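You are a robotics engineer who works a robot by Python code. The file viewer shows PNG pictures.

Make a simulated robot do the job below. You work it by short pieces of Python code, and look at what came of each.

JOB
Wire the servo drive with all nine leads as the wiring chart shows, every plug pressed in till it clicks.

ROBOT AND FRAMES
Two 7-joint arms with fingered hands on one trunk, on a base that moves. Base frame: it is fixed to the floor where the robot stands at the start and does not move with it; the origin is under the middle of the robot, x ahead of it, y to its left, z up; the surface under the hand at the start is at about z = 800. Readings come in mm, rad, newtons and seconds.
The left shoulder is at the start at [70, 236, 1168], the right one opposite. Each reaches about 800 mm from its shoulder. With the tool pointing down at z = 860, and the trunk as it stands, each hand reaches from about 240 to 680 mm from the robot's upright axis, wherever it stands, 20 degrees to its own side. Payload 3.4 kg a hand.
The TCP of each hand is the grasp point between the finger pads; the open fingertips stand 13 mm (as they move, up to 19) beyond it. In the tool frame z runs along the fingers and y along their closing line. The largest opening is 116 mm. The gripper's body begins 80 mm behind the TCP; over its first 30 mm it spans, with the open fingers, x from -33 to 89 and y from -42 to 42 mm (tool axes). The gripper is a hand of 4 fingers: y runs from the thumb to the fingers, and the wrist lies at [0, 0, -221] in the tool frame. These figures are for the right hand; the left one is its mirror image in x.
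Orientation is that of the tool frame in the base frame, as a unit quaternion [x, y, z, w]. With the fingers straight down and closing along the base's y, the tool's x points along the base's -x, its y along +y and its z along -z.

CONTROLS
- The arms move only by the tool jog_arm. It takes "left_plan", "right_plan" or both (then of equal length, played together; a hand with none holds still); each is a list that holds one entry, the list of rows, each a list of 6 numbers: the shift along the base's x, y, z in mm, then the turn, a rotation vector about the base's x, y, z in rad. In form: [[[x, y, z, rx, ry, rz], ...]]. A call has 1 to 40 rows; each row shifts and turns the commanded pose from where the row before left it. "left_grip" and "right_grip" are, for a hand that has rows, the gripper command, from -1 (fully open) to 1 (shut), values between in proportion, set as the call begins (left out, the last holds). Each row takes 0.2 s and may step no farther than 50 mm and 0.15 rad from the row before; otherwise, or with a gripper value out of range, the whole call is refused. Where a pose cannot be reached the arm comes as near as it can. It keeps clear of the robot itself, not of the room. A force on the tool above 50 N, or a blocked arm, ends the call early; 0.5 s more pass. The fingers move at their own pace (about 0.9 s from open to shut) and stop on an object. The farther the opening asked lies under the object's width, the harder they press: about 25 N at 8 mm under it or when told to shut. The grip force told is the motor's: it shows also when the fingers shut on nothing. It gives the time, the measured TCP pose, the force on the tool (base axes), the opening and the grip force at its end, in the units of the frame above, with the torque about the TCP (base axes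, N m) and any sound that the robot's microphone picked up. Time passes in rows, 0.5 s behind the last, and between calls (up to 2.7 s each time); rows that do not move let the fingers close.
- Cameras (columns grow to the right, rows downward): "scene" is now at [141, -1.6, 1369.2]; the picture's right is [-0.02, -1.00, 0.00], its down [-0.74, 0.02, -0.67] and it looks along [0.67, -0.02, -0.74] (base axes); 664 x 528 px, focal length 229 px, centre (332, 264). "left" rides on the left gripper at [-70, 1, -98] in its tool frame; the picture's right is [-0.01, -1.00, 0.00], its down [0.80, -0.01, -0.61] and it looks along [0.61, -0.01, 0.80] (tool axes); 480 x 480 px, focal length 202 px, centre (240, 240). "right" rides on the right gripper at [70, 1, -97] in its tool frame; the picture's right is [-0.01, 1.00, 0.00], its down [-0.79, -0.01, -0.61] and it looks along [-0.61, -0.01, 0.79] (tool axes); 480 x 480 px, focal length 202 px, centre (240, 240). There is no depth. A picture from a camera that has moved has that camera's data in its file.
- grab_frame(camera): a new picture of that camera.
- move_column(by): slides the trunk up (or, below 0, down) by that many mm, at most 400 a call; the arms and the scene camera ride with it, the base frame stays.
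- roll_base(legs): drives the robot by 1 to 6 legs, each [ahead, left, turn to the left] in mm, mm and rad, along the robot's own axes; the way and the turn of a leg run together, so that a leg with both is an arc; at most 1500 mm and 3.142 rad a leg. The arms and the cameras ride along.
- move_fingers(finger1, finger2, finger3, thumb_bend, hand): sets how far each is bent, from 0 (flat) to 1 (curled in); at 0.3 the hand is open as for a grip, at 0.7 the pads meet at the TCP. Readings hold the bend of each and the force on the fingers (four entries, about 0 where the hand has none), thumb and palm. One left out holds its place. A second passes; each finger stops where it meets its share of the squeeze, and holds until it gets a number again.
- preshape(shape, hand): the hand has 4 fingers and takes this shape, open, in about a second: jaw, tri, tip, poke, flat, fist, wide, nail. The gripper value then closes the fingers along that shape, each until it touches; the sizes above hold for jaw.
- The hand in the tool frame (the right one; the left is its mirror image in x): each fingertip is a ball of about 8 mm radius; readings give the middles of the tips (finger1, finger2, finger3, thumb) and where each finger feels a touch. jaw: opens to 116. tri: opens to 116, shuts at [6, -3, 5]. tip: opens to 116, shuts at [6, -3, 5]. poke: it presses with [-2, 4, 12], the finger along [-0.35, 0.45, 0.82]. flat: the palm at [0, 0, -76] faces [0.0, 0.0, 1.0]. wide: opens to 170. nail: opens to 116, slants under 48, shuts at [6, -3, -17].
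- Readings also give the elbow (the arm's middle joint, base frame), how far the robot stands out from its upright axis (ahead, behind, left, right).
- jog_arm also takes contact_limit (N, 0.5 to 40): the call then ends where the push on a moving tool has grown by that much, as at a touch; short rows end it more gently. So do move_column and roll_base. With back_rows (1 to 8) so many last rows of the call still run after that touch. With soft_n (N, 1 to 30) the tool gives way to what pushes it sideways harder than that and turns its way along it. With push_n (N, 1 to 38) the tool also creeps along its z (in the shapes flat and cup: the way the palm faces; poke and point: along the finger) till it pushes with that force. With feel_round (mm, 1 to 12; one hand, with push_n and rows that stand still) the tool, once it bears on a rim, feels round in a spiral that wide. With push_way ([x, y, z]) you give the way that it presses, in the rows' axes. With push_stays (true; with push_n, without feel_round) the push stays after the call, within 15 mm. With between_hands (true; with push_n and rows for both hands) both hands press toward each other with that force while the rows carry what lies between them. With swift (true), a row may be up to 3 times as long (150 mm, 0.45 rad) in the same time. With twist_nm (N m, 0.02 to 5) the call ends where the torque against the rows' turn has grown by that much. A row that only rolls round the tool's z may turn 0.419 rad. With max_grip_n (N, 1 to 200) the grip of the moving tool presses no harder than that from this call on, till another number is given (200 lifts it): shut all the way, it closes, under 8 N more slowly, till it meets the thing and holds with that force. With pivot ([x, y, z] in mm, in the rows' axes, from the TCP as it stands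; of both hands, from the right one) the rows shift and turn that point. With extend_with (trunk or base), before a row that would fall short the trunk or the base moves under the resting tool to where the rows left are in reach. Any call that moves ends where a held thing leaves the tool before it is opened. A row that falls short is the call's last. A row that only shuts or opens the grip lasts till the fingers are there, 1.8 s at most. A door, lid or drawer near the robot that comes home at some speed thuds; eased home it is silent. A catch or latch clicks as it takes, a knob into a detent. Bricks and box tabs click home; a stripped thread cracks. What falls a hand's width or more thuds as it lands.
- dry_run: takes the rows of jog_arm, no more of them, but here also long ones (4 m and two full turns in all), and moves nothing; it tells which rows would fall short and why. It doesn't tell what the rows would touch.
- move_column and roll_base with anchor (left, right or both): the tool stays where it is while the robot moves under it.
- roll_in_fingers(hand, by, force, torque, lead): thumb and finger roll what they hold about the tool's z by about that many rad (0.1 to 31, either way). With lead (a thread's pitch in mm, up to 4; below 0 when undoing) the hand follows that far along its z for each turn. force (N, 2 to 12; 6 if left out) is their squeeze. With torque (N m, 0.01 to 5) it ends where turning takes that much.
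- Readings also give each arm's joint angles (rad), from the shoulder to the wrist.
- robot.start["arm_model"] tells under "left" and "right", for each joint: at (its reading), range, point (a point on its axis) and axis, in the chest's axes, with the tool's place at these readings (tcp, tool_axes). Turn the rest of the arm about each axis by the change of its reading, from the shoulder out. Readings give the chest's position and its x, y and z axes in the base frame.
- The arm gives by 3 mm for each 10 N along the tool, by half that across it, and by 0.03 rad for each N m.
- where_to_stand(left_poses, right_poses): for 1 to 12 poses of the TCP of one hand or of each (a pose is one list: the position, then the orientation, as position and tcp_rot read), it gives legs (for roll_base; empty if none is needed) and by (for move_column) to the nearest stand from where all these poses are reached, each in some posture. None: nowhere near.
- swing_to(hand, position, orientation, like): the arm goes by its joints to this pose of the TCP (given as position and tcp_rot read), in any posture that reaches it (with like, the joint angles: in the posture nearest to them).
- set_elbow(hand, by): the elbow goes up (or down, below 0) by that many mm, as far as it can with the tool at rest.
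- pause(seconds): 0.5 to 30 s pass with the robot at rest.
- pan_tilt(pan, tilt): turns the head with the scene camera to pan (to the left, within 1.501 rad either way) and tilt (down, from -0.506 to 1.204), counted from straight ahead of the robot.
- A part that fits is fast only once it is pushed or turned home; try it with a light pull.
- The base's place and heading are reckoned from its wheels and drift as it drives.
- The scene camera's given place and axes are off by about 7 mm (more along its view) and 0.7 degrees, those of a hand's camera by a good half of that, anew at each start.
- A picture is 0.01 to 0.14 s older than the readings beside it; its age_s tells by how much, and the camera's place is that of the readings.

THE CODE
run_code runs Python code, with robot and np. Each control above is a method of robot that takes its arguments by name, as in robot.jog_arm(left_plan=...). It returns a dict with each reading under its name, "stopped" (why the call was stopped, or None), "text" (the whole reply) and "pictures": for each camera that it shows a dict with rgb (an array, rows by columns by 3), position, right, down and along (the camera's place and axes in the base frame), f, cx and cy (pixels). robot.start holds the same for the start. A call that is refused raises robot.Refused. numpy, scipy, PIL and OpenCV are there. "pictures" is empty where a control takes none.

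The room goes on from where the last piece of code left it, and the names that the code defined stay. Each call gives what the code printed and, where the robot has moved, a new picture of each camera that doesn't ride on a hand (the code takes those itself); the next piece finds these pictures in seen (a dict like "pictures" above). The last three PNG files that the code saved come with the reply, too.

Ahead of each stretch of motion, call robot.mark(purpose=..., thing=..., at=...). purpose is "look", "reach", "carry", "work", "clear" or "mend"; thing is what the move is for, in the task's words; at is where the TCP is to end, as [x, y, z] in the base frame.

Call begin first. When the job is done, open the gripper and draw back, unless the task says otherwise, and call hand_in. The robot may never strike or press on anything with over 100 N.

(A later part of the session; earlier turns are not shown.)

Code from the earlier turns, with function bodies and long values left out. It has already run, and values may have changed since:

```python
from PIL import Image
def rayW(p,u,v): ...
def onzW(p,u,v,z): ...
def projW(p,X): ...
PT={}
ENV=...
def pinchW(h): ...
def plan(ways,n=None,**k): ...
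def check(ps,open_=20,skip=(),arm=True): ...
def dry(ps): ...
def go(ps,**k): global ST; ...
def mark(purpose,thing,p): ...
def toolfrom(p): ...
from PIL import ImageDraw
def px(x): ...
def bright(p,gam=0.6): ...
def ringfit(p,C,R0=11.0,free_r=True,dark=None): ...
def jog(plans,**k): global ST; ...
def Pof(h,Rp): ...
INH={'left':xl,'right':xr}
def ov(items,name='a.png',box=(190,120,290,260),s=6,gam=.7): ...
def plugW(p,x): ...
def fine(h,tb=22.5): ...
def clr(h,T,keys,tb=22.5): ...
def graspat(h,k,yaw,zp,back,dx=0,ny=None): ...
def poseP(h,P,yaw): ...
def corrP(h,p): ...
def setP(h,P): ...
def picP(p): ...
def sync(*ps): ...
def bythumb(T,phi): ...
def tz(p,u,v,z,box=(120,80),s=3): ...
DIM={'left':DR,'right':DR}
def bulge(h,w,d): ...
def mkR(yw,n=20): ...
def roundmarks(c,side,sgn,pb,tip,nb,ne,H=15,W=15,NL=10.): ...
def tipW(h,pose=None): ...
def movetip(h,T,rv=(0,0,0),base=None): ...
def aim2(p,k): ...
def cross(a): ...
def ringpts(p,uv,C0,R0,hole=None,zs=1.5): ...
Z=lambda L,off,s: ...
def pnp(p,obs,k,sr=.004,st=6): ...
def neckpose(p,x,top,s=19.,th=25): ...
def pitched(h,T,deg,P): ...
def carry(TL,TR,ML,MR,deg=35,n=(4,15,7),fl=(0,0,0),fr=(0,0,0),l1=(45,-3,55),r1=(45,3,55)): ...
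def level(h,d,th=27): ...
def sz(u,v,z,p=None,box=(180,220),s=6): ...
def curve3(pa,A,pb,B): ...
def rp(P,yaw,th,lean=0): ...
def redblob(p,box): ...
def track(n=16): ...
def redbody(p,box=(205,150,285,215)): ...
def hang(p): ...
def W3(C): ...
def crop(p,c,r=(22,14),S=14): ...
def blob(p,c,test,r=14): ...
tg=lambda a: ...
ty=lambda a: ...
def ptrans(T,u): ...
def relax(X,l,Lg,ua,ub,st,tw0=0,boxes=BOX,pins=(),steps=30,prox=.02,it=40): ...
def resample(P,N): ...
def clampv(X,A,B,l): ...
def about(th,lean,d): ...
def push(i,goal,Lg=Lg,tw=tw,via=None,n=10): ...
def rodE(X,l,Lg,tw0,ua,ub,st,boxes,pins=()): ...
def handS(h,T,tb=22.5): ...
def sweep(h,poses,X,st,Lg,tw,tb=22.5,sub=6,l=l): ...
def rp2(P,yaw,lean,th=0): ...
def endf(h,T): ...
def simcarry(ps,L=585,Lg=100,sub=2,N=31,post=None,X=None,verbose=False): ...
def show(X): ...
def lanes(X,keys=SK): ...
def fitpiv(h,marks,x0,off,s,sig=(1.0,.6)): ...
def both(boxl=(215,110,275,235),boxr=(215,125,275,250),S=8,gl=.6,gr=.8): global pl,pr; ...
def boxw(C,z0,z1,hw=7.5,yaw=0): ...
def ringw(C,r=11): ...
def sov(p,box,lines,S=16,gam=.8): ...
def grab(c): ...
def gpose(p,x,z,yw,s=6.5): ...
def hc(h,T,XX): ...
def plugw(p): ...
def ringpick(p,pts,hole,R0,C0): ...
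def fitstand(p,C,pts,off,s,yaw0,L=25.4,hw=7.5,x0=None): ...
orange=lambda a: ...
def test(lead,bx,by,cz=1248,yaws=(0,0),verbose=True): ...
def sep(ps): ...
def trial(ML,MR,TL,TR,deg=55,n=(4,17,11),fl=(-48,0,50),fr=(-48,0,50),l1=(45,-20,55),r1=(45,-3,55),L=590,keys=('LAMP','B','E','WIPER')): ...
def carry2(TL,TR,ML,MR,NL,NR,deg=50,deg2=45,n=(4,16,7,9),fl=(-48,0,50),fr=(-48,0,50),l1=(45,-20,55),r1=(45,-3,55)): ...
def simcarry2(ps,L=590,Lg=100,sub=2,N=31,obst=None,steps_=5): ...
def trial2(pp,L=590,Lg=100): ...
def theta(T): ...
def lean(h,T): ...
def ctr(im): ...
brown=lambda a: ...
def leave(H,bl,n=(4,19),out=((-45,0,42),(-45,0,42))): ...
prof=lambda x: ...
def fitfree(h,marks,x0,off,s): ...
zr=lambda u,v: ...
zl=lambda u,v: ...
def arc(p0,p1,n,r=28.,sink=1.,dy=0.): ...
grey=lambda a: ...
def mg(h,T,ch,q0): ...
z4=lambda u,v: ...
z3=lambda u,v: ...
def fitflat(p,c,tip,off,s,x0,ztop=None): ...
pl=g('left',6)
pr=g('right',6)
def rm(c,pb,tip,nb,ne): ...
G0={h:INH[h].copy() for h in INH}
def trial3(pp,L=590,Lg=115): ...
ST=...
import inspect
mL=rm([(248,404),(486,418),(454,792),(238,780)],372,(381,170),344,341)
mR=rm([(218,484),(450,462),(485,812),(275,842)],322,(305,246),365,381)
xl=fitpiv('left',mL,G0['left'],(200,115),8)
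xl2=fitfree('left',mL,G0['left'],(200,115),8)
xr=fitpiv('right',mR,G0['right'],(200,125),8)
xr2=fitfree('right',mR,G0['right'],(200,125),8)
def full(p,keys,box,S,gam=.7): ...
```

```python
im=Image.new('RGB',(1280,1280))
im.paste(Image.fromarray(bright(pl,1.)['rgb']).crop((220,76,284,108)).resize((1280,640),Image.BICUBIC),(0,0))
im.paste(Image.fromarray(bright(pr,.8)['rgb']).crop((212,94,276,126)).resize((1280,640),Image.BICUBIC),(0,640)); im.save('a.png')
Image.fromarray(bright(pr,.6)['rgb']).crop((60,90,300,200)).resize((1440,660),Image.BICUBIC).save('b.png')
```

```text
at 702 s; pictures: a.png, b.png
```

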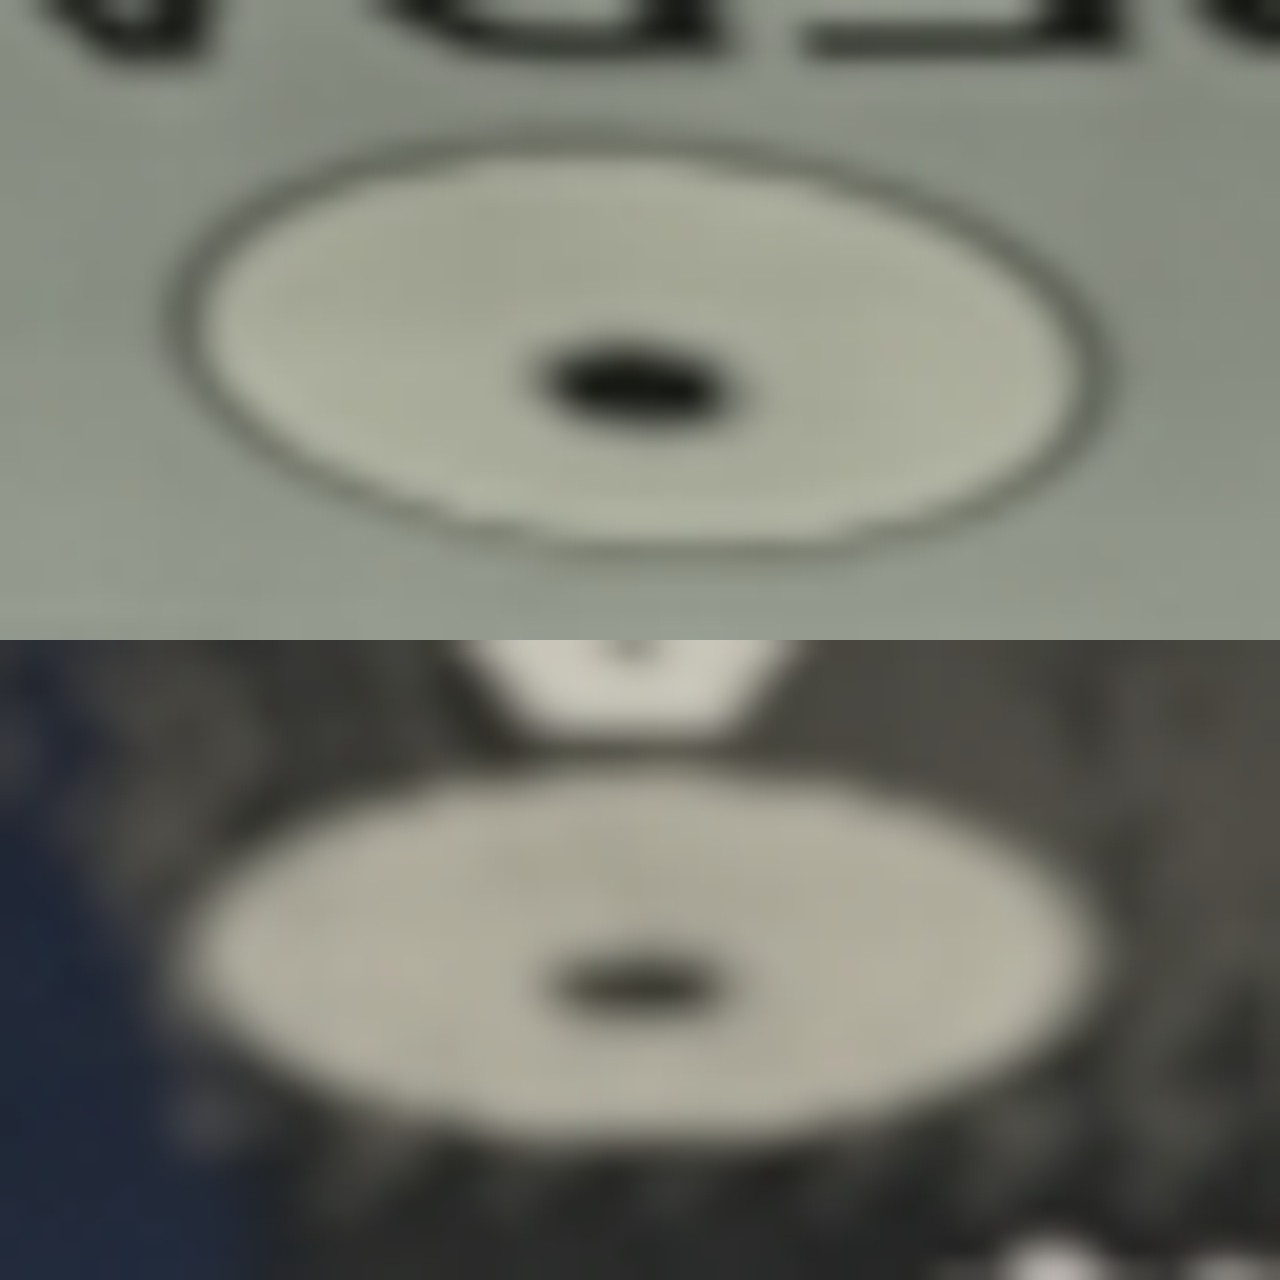

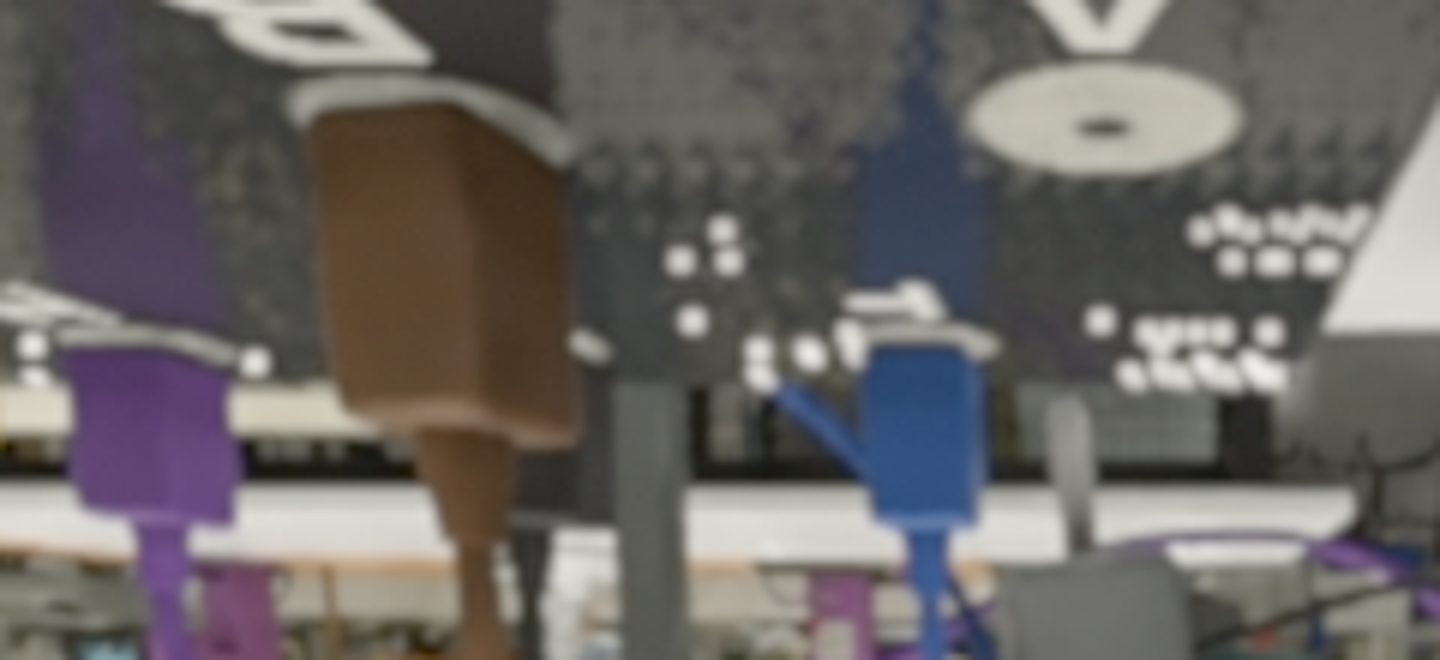

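```python
def bysize(p,uv,k,dark):
    C0=onzW(p,*uv,PT[k][2]); C,rad=ringfit(p,C0,dark=dark); R0=11.2 if dark else 10.95; o,_=rayW(p,0,0)
    print(p['cam'],'on z',C0,'ringfit',C,'r %.2f'%rad,'by size',o+(C-o)*R0/rad,' hole by size',o+(C0-o)*R0/rad,'tip',tipW(p['cam'],toolfrom(p)))
    return o+(C0-o)*R0/rad
cl=bysize(pl,(251.85,95.35),'PEDAL',True); cr=bysize(pr,(243.9,111.4),'A',False)
cr2=pnp(pr,{'A':(243.9,111.4),'nB':(141.2,180.5),'F':(213.8,147.7),'H':(84.7,148.5),'B':(133.5,112)},'A')
cl2=pnp(pl,{'PEDAL':(251.85,95.35),'pBL':(326,111.3),'pBR':(196,108.3),'dBL':(148.3,157.7)},'PEDAL')
for k in ENV: print(k,ENV[k])
```

```text
left on z [562.9 347.9 848.5] ringfit [562.2 348.  848.5] r 11.68 by size [557.3 348.8 850.5]  hole by size [558.1 348.8 850.5] tip [556.  348.8 870.1]
right on z [565.  188.  869.3] ringfit [564.3 188.2 869.3] r 11.52 by size [558.3 188.3 871.6]  hole by size [559.1 188.2 871.6] tip [559.2 185.1 892.8]
right shift [ 1.2 -1.3  1.2] [-0.3  0.   0.1] sd [0.7 0.5 0.5] res [ 1.2 -0.1 -2.  -1.1 -0.5  0.1  0.  -0.5  1.1  1.4] -> A [562.1 188.5 870.4] offset [  2.9   3.4 -22.4]
left shift [ 0.8 -1.5  2.6] [0.2 0.3 0.4] sd [0.8 0.5 0.6] res [ 3.4 -0.9 -2.1  0.3 -1.  -0.3 -0.5  1.3] -> PEDAL [557.5 350.  850.5] offset [  1.6   1.2 -19.6]
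table ([203, -680, 700], [905, 535, 800])
drive ([519.3, -82.5, 800], [664, 218, 870])
mach ([519.8, -396, 800], [646, -143.8, 859.5])
ped ([511.8, 308, 800], [576, 388, 849])
motbox ([615, 277, 895], [690, 426, 929])
motor ([600, 300, 800], [770, 400, 912])
bed ([700, -560, 800], [890, -40, 850])
head ([726, -225, 880], [850, -127, 1110])
chart ([835, -10, 950], [860, 480, 1320])
knob ([697, -240, 955], [730, -200, 995])
lever ([700, -197, 1020], [730, -185, 1045])
pF ([629, 152, 869], [645, 168, 905])
pPANEL ([616, -192, 859], [632, -176, 895])
pG ([629, 90, 869], [645, 110, 908])
pMOTOR ([660, 383, 929], [676, 403, 968])
pH ([629, 32, 869], [645, 48, 908])
pENC ([660, 309, 929], [676, 325, 968])
fins ([515, -60, 800], [520, 20, 860])
pedtab ([531, 388, 800], [555, 412, 806])
tab ([562, -144, 800], [588, -120, 806])
pFOOT ([617, -365, 859], [634, -348, 897])
pJ ([629, -30, 869], [645, -12, 908])
arm ([730, -560, 975], [850, -127, 1110])
pillar ([705, -560, 850], [850, -430, 1000])
pD ([554, 1.5, 869], [570, 17.5, 906])
pSENSOR ([557, -365, 859], [573, -349, 896])
pC ([554, 61.5, 869], [570, 77.5, 906])
pBACKTACK ([616, -279, 859], [633, -263, 896])
pE ([555, -59, 869], [571, -43, 906])
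pWIPER ([557, -279.5, 859], [573, -263.5, 896])
pB ([553.5, 121.8, 869], [569.5, 137.8, 896])
nB ([557.5, 126, 896], [570, 134, 960])
pLAMP ([556, -194.3, 859], [572, -178.3, 896])
at 702 s; pictures: none, as the robot has not moved
```

```python
sync(pl,pr)
HL=np.array([558.0,348.8,850.5]); HR=np.array([560.5,188.3,871.])
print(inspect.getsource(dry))
for ay in (-4,-7,-9.5):
    TL=movetip('left',HL+[0,0,5],(0,ay,0)); TR=movetip('right',HR+[0,0,5],(7,ay*.93,0))
    for h,T,H in (('left',TL,HL),('right',TR,HR)):
        T2=(T[0],T[1]-[0,0,19])
        print(ay,h,'lean',lean(h,T),'theta %.1f'%theta(T),'pinch',Pof(h,[T]),clr(h,T2,['table','ped','drive','motor','pB','nB','pF']))
    ps_=plan({'left':[TL],'right':[TR]},n=5); check(ps_)
    C,rad=handS('left',TL,14); print('hand-hand',hc('right',TR,C))
```

```text
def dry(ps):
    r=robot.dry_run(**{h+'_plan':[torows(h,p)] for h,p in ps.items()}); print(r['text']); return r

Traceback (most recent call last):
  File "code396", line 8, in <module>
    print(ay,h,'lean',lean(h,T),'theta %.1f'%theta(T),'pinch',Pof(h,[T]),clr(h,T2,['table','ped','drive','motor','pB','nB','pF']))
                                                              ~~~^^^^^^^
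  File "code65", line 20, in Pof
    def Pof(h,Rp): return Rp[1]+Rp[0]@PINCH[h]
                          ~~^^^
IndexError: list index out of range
at 702 s; pictures: none, as the robot has not moved
```

```python
for ay in (-4,-7,-9.5):
    TL=movetip('left',HL+[0,0,5],(0,ay,0)); TR=movetip('right',HR+[0,0,5],(7,ay*.93,0))
    for h,T,H in (('left',TL,HL),('right',TR,HR)):
        T2=(T[0],T[1]-[0,0,19])
        print(ay,h,'lean',lean(h,T),'theta %.1f'%theta(T),'pinch',Pof(h,T),clr(h,T2,['table','ped','drive','motor','pB','nB','pF']))
    ps_=plan({'left':[TL],'right':[TR]},n=5); check(ps_)
    C,rad=handS('left',TL,14); C2,rad2=handS('right',TR,14); print('hand-hand',(np.linalg.norm(C[:,None]-C2[None],axis=2)-rad[:,None]-rad2[None]).min())
    dry(ps_)
```

```text
-4 left lean [-5.6 -0.4] theta 20.0 pinch [556.3 350.1 888. ] [(59.2, 'table', 'tip'), (10.2, 'ped', 'tip'), (86.0, 'drive', 'prox'), (31.4, 'motor', 'tip'), (160.2, 'pB', 'sprox'), (162.1, 'nB', 'sprox'), (167.8, 'pF', 'sprox')]
-4 right lean [-5.1 -0.2] theta 22.5 pinch [558.5 186.3 907.1] [(77.7, 'table', 'tip'), (85.5, 'ped', 'prox'), (7.7, 'drive', 'tip'), (88.1, 'motor', 'sprox'), (12.4, 'pB', 'fing'), (11.8, 'nB', 'spare'), (63.2, 'pF', 'tip')]
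left 5 rows; clearance (29.6, 'ped', 'tip', 4) margin 0.72 err 0.0 [0.93, 0.84, -1.64, 1.74, -0.49, -0.77, 0.35]
right 5 rows; clearance (11.3, 'nB', 'spare', 2) margin 0.58 err 0.0 [1.09, 0.28, -1.76, 1.52, -0.14, -1.26, 0.34]
hand-hand 42.504385248821194
every row is in reach
left fingertips at the last pose, as now bent (base frame): [[854.0, 380.0, 888.0], [844.0, 380.0, 932.0], [859.0, 419.0, 929.0], [863.0, 406.0, 887.0]]
right fingertips at the last pose, as now bent (base frame): [[838.0, 247.0, 907.0], [830.0, 249.0, 951.0], [823.0, 208.0, 946.0], [829.0, 222.0, 906.0]]
-7 left lean [-2.6 -0.4] theta 17.1 pinch [554.6 350.1 887.9] [(59.3, 'table', 'tip'), (10.3, 'ped', 'tip'), (85.9, 'drive', 'prox'), (33.0, 'motor', 'tip'), (161.0, 'pB', 'sprox'), (163.4, 'nB', 'sprox'), (170.3, 'pF', 'tip')]
-7 right lean [-2.4 -0.2] theta 19.7 pinch [557.  186.3 906.9] [(77.5, 'table', 'tip'), (84.1, 'ped', 'prox'), (7.5, 'drive', 'tip'), (90.6, 'motor', 'sprox'), (13.3, 'pB', 'fing'), (14.9, 'nB', 'spare'), (64.6, 'pF', 'tip')]
left 5 rows; clearance (29.7, 'ped', 'tip', 4) margin 0.72 err 0.0 [0.89, 0.83, -1.63, 1.73, -0.6, -0.79, 0.41]
right 5 rows; clearance (13.4, 'nB', 'spare', 1) margin 0.58 err 0.0 [1.07, 0.28, -1.77, 1.52, -0.22, -1.28, 0.37]
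hand-hand 42.833408638222664
every row is in reach
left fingertips at the last pose, as now bent (base frame): [[852.0, 380.0, 888.0], [840.0, 380.0, 931.0], [856.0, 419.0, 928.0], [861.0, 406.0, 887.0]]
right fingertips at the last pose, as now bent (base frame): [[836.0, 248.0, 907.0], [827.0, 250.0, 951.0], [819.0, 209.0, 946.0], [827.0, 222.0, 906.0]]
-9.5 left lean [-0.1 -0.4] theta 14.6 pinch [553.2 350.1 887.7] [(59.3, 'table', 'tip'), (10.3, 'ped', 'tip'), (85.9, 'drive', 'prox'), (34.3, 'motor', 'tip'), (161.7, 'pB', 'sprox'), (164.5, 'nB', 'sprox'), (170.9, 'pF', 'tip')]
-9.5 right lean [-0.  -0.2] theta 17.4 pinch [555.7 186.3 906.8] [(77.3, 'table', 'tip'), (82.9, 'ped', 'prox'), (7.3, 'drive', 'tip'), (92.7, 'motor', 'sprox'), (14.1, 'pB', 'fing'), (17.5, 'nB', 'spare'), (65.8, 'pF', 'tip')]
left 5 rows; clearance (29.6, 'ped', 'tip', 4) margin 0.72 err 0.0 [0.87, 0.82, -1.63, 1.72, -0.69, -0.81, 0.46]
right 5 rows; clearance (14.3, 'nB', 'spare', 1) margin 0.58 err 0.0 [1.05, 0.27, -1.78, 1.51, -0.28, -1.3, 0.4]
hand-hand 43.111613540685994
every row is in reach
left fingertips at the last pose, as now bent (base frame): [[850.0, 381.0, 888.0], [837.0, 381.0, 931.0], [852.0, 420.0, 928.0], [860.0, 406.0, 887.0]]
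right fingertips at the last pose, as now bent (base frame): [[835.0, 248.0, 907.0], [824.0, 251.0, 950.0], [816.0, 209.0, 945.0], [826.0, 222.0, 906.0]]
at 702 s; pictures: scene
```

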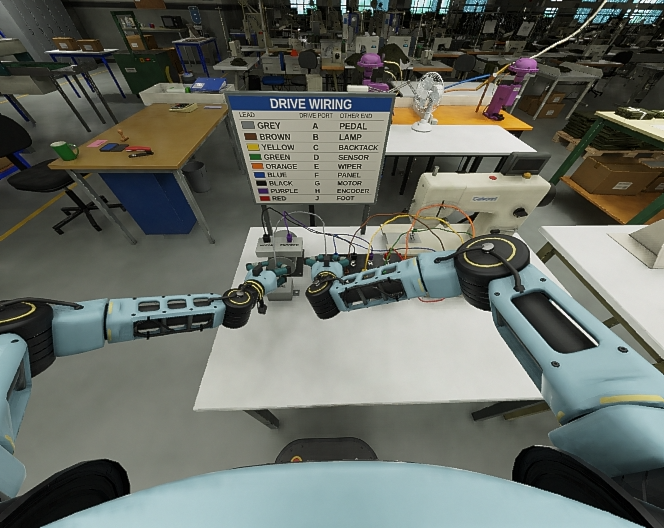

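```python
TL=movetip('left',HL+[0,0,5],(0,-7,0)); TR=movetip('right',HR+[0,0,5],(6.5,-6.5,0))
ps_=plan({'left':[TL],'right':[TR]},n=6)
mark('carry','grey lead to A and PEDAL',Pof('right',TR))
go(ps_)
both((200,105,280,235),(200,115,280,245),8,gl=.8,gr=.6)
for h in ('left','right'): print(h,ST[h+'_finger forces'],ST[h+'_fingertips'][0],ST[h+'_fingertips'][3])
```

```text
left pinch [552.5 350.2 887.9] err [-2.1  0.1  0. ] [-0.3 -0.2 -0.2] F [-0.2 -0.1 -0.2] q [1.07, 0.82, -1.85, 1.75, -0.58, -0.86, 0.54]
right pinch [557.5 186.9 905.5] err [ 0.4  0.3 -1.5] [ 0.2 -0.2  0.2] F [ 0.2 -0.3  0.5] q [1.35, 0.18, -2.12, 1.53, 0.01, -1.32, 0.64]
left pinch [553.4 349.7 888.2] tip [556.9 348.1 855.9]
right pinch [554.4 187.5 906.5] tip [557.9 189.3 875.6]
left [7.9, 0.1, 0.1, 0.0, 7.9, 0.0] [-18.7, 13.9, 6.6] [-17.7, -13.3, 4.7]
right [9.4, 0.1, 0.0, 0.0, 9.4, 0.0] [20.0, 16.0, 5.7] [18.1, -10.9, 2.2]
at 704 s; pictures: scene, a.png
```

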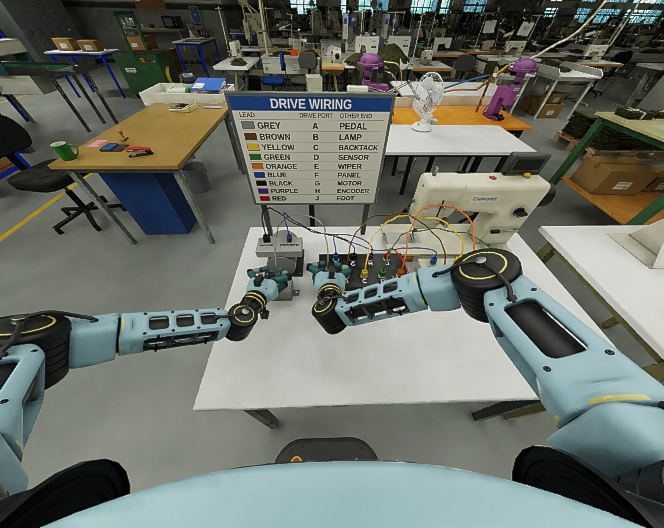

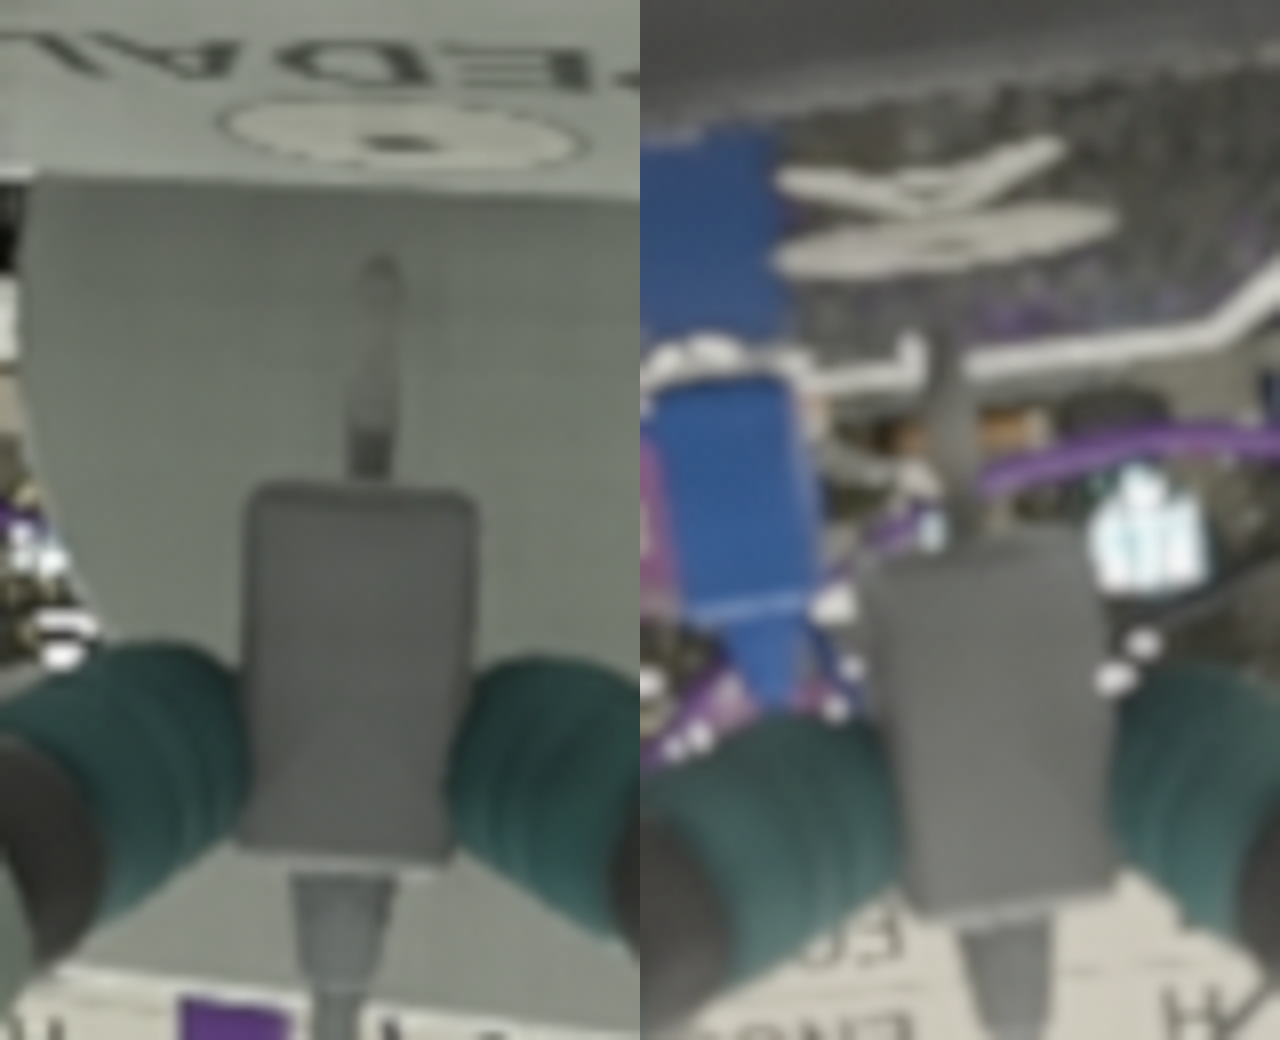

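```python
im=Image.new('RGB',(1280,1280))
im.paste(Image.fromarray(bright(pl,1.)['rgb']).crop((218,112,282,144)).resize((1280,640),Image.BICUBIC),(0,0))
im.paste(Image.fromarray(bright(pr,.8)['rgb']).crop((206,134,270,166)).resize((1280,640),Image.BICUBIC),(0,640)); im.save('a.png')
full(pr,['A','B','C','F','G','H','nB','nC','nF','nG','dBL','dFL','PEDAL','pBR','pFR'],(40,80,340,260),4).save('b.png')
full(pl,['PEDAL','pBL','pBR','pFL','pFR','mFL','mFR','dBL','dFL','A','F'],(90,50,390,230),4).save('c.png')
```

```text
at 704 s; pictures: a.png, b.png, c.png
```

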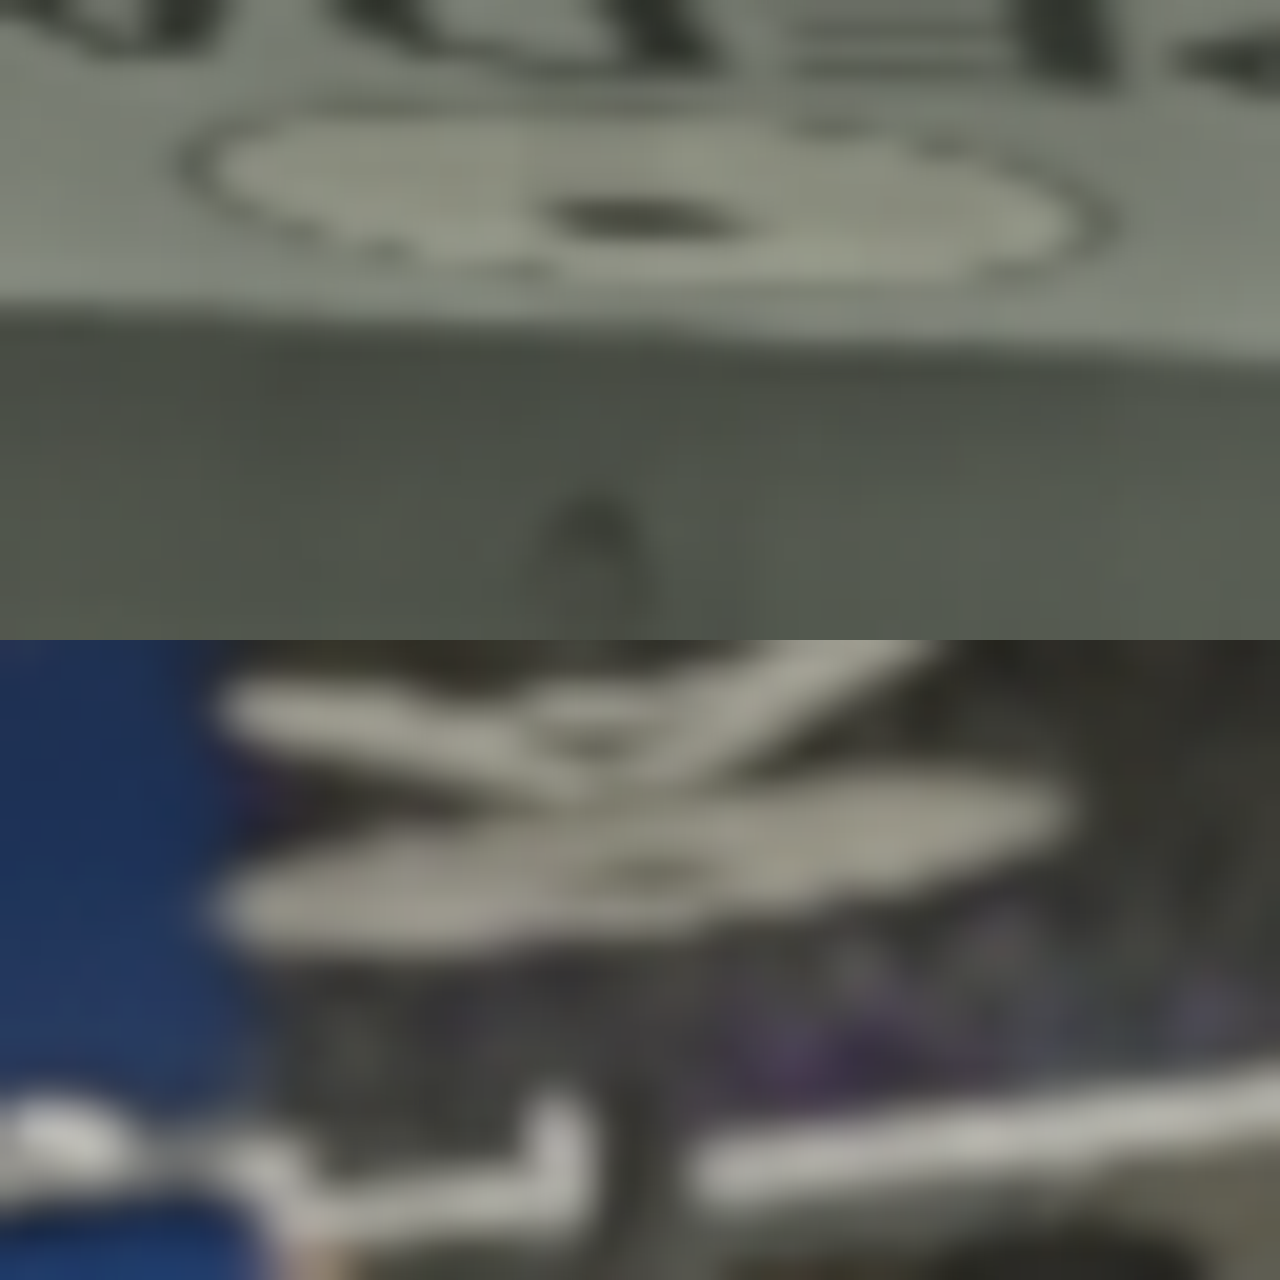

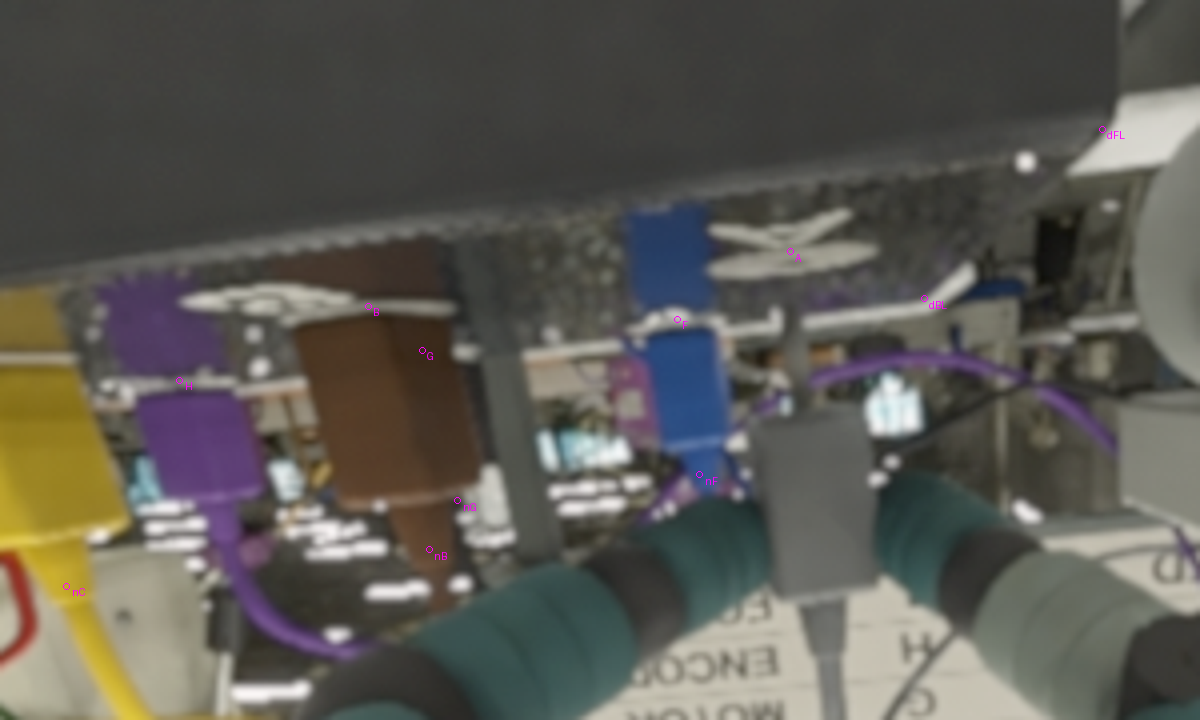

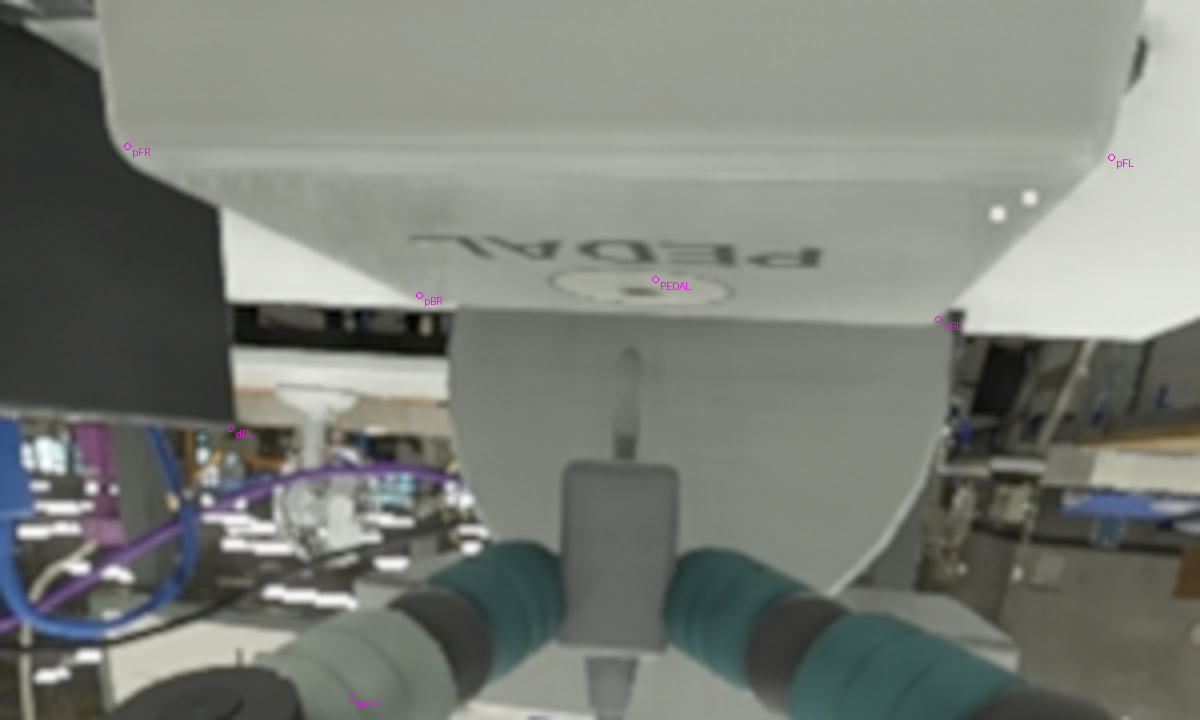

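```python
def byw(p,uv,a,b,D):
    o,d=rayW(p,*uv); best=None
    w=np.linalg.norm(np.subtract(a,b)); ax=np.subtract(b,a)/w
    for t in np.arange(90,140,.05):
        C=o+d/np.linalg.norm(d)*t; e=projW(p,np.array(ringw(C,D/2)[0]))@ax; err=abs(e.max()-e.min()-w)
        if best is None or err<best[0]: best=(err,C)
    tip=tipW(p['cam'],toolfrom(p)); print(p['cam'],'by width',best[1],'tip',tip,'offset',best[1]-tip); return best[1]
byw(pl,(250.1,122.9),(227.5,120.25),(273.1,123.1),22.4)
byw(pr,(238.75,145.6),(216.75,147.6),(259.75,142),21.9)
pnp(pr,{'A':(238.75,145.6),'B':(132,158.8),'F':(210,161.8),'H':(85.8,176.5),'nC':(58,230.8)},'A')
pnp(pl,{'PEDAL':(250.1,122.9),'pBL':(326.5,130.8),'pBR':(197,126.8),'dBL':(148.5,156.3)},'PEDAL')
for h,p,x in (('left',pl,xl2),('right',pr,xr2)):
    k=INH[h]; INH[h]=x; print(h,'tip by the free fit',tipW(h,toolfrom(p)),lean(h,toolfrom(p))); INH[h]=k; print(lean(h,toolfrom(p)))
```

```text
left by width [552.9 349.5 850.6] tip [556.9 348.1 855.9] offset [-4.1  1.4 -5.3]
right by width [552.7 190.6 871.7] tip [557.9 189.3 875.6] offset [-5.2  1.2 -3.9]
right shift [-1.4  0.3  1.8] [-0.2  0.1  0.1] sd [0.6 0.5 0.5] res [ 0.1  0.1  1.   1.3  0.2 -0.7 -0.4  1.2 -1.  -1.8] -> A [559.5 190.4 870.9] offset [ 1.6  1.1 -4.7]
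left shift [-0.  -0.6  1.9] [0.1 0.4 0.3] sd [0.8 0.5 0.5] res [ 5.1 -0.9 -2.7  1.5 -2.8 -2.1  0.3  2.1] -> PEDAL [556.8 350.7 849.5] offset [-0.1  2.6 -6.3]
left tip by the free fit [557.8 348.  855.8] [-4.1 -0.5]
[-2.4 -0.8]
right tip by the free fit [559.4 189.3 875.7] [-4.2 -0.6]
[-2.3 -0.5]
at 704 s; pictures: none, as the robot has not moved
```

```python
sync(pl,pr)
mark('work','grey plugs into A and PEDAL',pinchW('right')+[2,1,-8])
r=jog({'left':[[.7,.4,-1.6],[.3,.2,-1.6],[0,0,-1.2]]+[[0,0,-.6]]*8,'right':[[1.3,.7,-1.2],[.7,.4,-1.2],[0,0,-.9]]+[[0,0,-.6]]*8},contact_limit=2.5)
print(r['stopped'])
both((200,115,280,235),(200,125,280,245),8,gl=.8,gr=.6)
```

```text
left pinch [553.1 349.3 879.4] F [-0.  -0.3  0.7] mean [0. 0. 0.] M [0.02, 0.0, -0.01] fing 8.0 8.0
right pinch [557.5 188.2 898.4] F [-0.5  0.4  0.6] mean [0. 0. 0.] M [-0.02, -0.03, -0.04] fing 9.3 9.4
None
left pinch [555.  349.8 879. ] tip [558.6 348.3 846.7]
right pinch [557.1 186.6 897. ] tip [560.7 188.4 866.1]
at 706 s; pictures: scene, a.png
```

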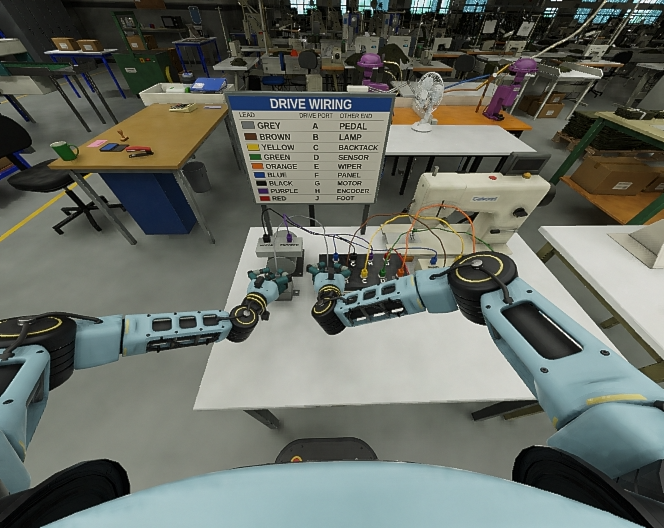

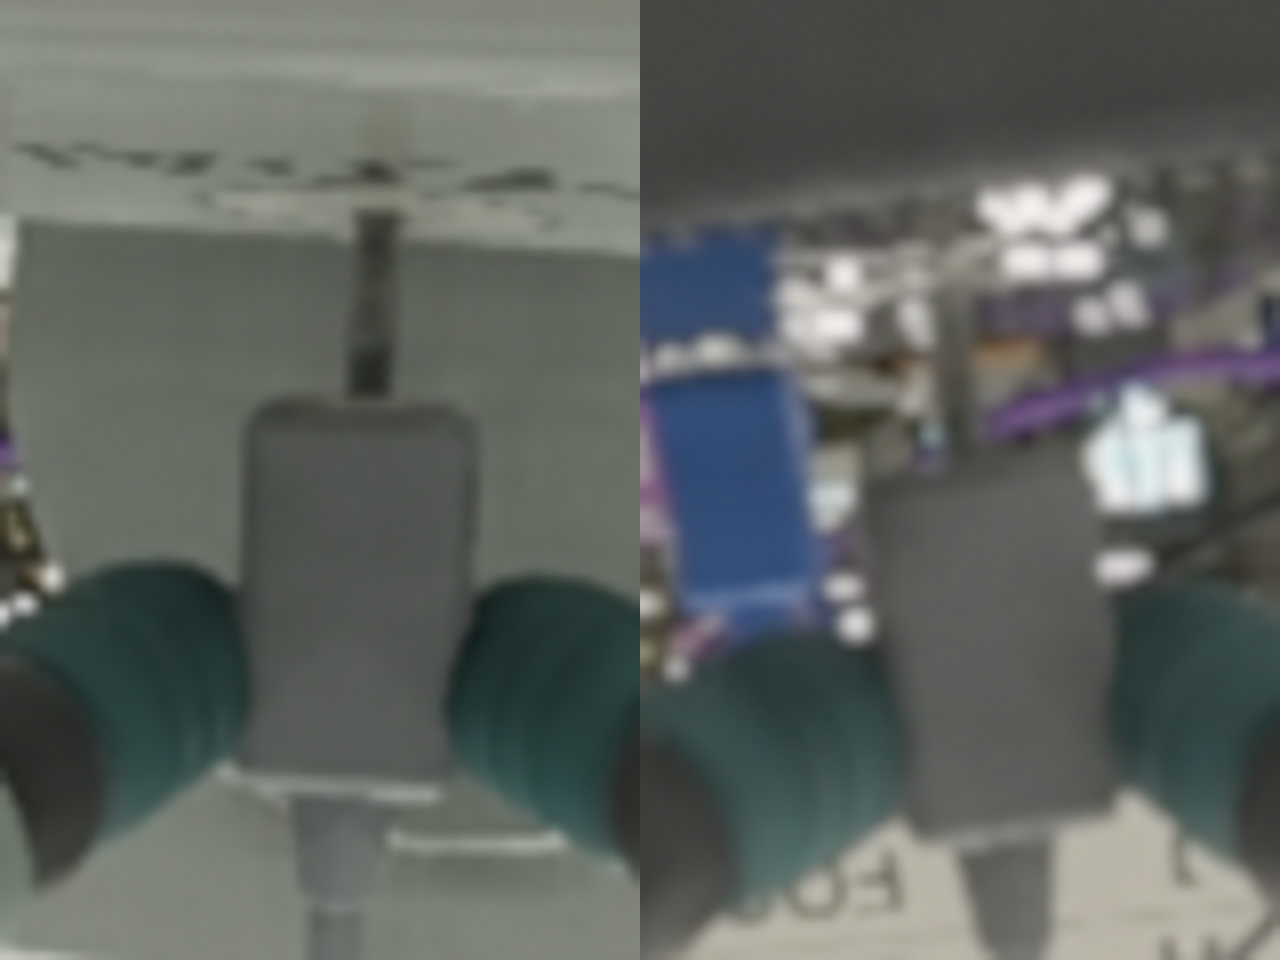

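```python
r=jog({'left':[[0,0,-.7]]*8,'right':[[0,0,-.7]]*8},contact_limit=4.5)
print(r['stopped'])
both((200,115,280,235),(200,125,280,245),8,gl=.8,gr=.6)
```

```text
left pinch [552.8 350.  874.1] F [-0.   0.1  3.5] mean [0. 0. 0.] M [0.01, 0.01, -0.04] fing 8.4 8.0
right pinch [557.5 188.4 892.6] F [-0.1 -0.2  2.2] mean [0. 0. 0.] M [-0.02, -0.0, 0.02] fing 9.6 9.3
None
left pinch [554.  350.8 873.6] tip [557.5 349.3 841.3]
right pinch [557.  186.8 893.3] tip [560.5 188.7 862.4]
at 708 s; pictures: scene, a.png
```

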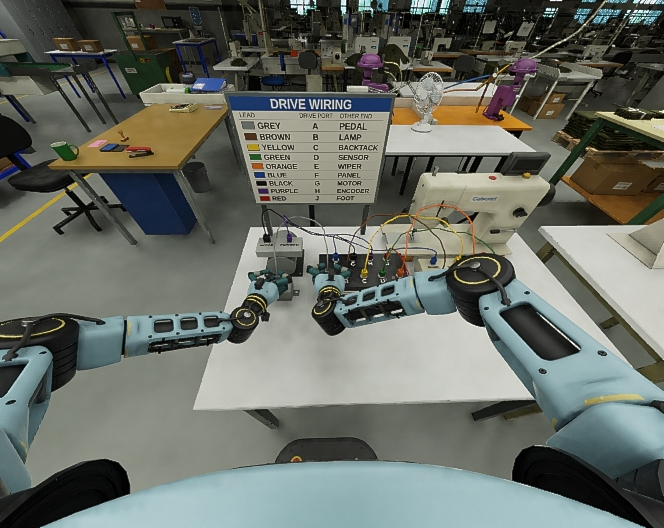

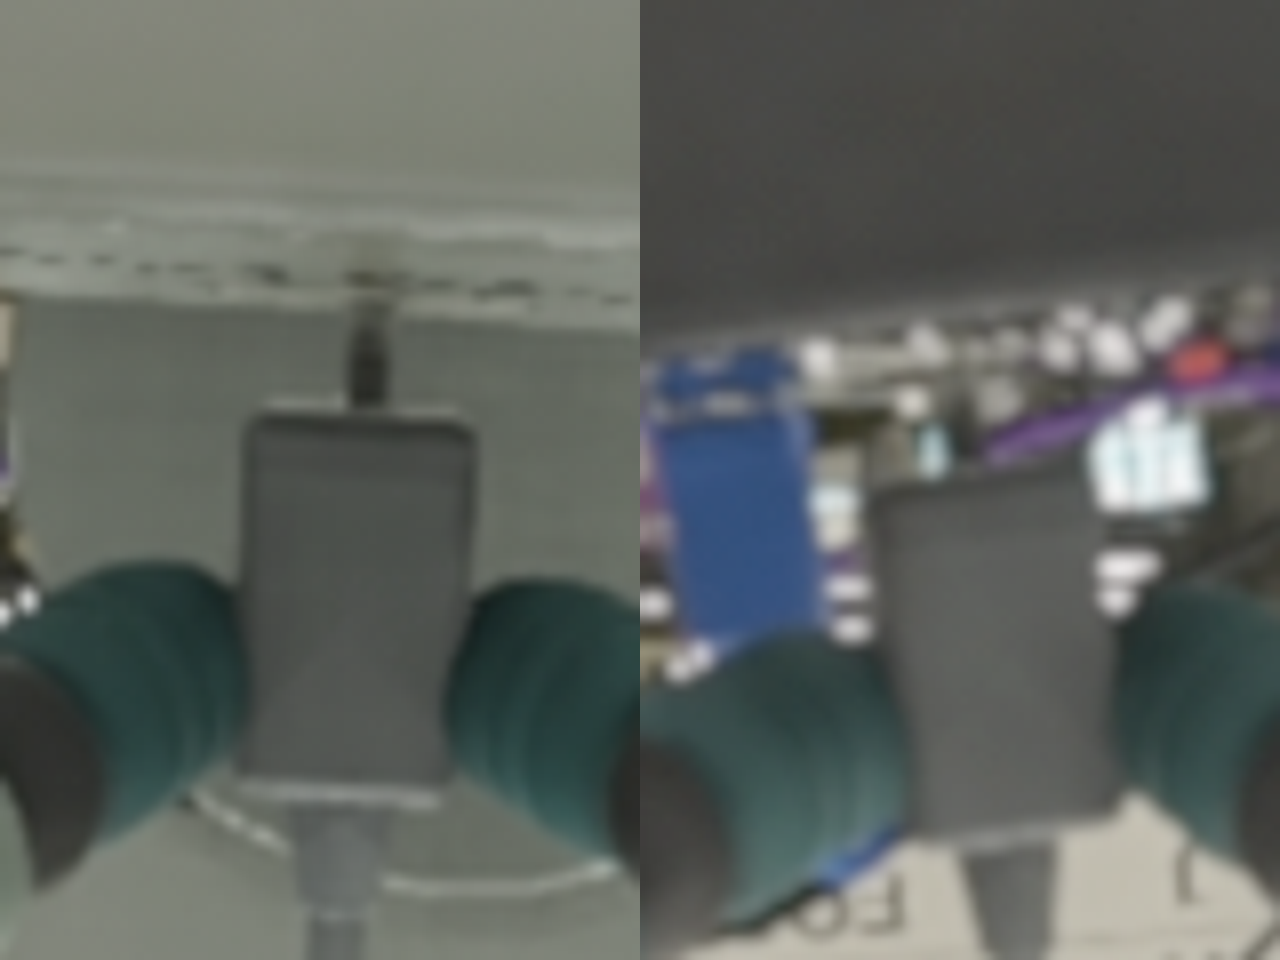

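```python
r=jog({'left':[[0,0,-.6]]*5,'right':[[0,0,-.7]]*5},contact_limit=3.)
print(r['stopped'])
both((200,115,280,235),(200,125,280,245),8,gl=.8,gr=.6)
for h in ('left','right'): print(h,ST[h+'_finger forces'],ST[h+'_fingertips'][0],ST[h+'_fingertips'][3])
```

```text
left pinch [552.5 349.8 874.1] F [0.4 0.4 3.7] mean [0. 0. 0.] M [-0.0, 0.06, 0.03] fing 8.2 8.4
right pinch [558.2 189.3 891.8] F [ 0.4 -0.5  3. ] mean [0. 0. 0.] M [0.04, 0.01, -0.04] fing 9.6 9.3
  > stopped in row 5 (right hand): the force on the tool changed by as much as was asked; the commanded pose now lies on the row's line, as far along as the tool got
stopped in row 5 (right hand): the force on the tool changed by as much as was asked; the commanded pose now lies on the row's line, as far along as the tool got
left pinch [553.  349.9 873.3] tip [556.5 348.4 841. ]
right pinch [557.6 187.4 891.4] tip [561.1 189.2 860.4]
left [8.2, 0.0, 0.0, 0.1, 8.4, 0.0] [-18.7, 13.9, 6.6] [-18.3, -12.8, 3.8]
right [9.6, 0.0, 0.0, 0.0, 9.3, 0.0] [20.0, 16.0, 5.7] [17.9, -9.9, 2.3]
at 710 s; pictures: scene, a.png
```

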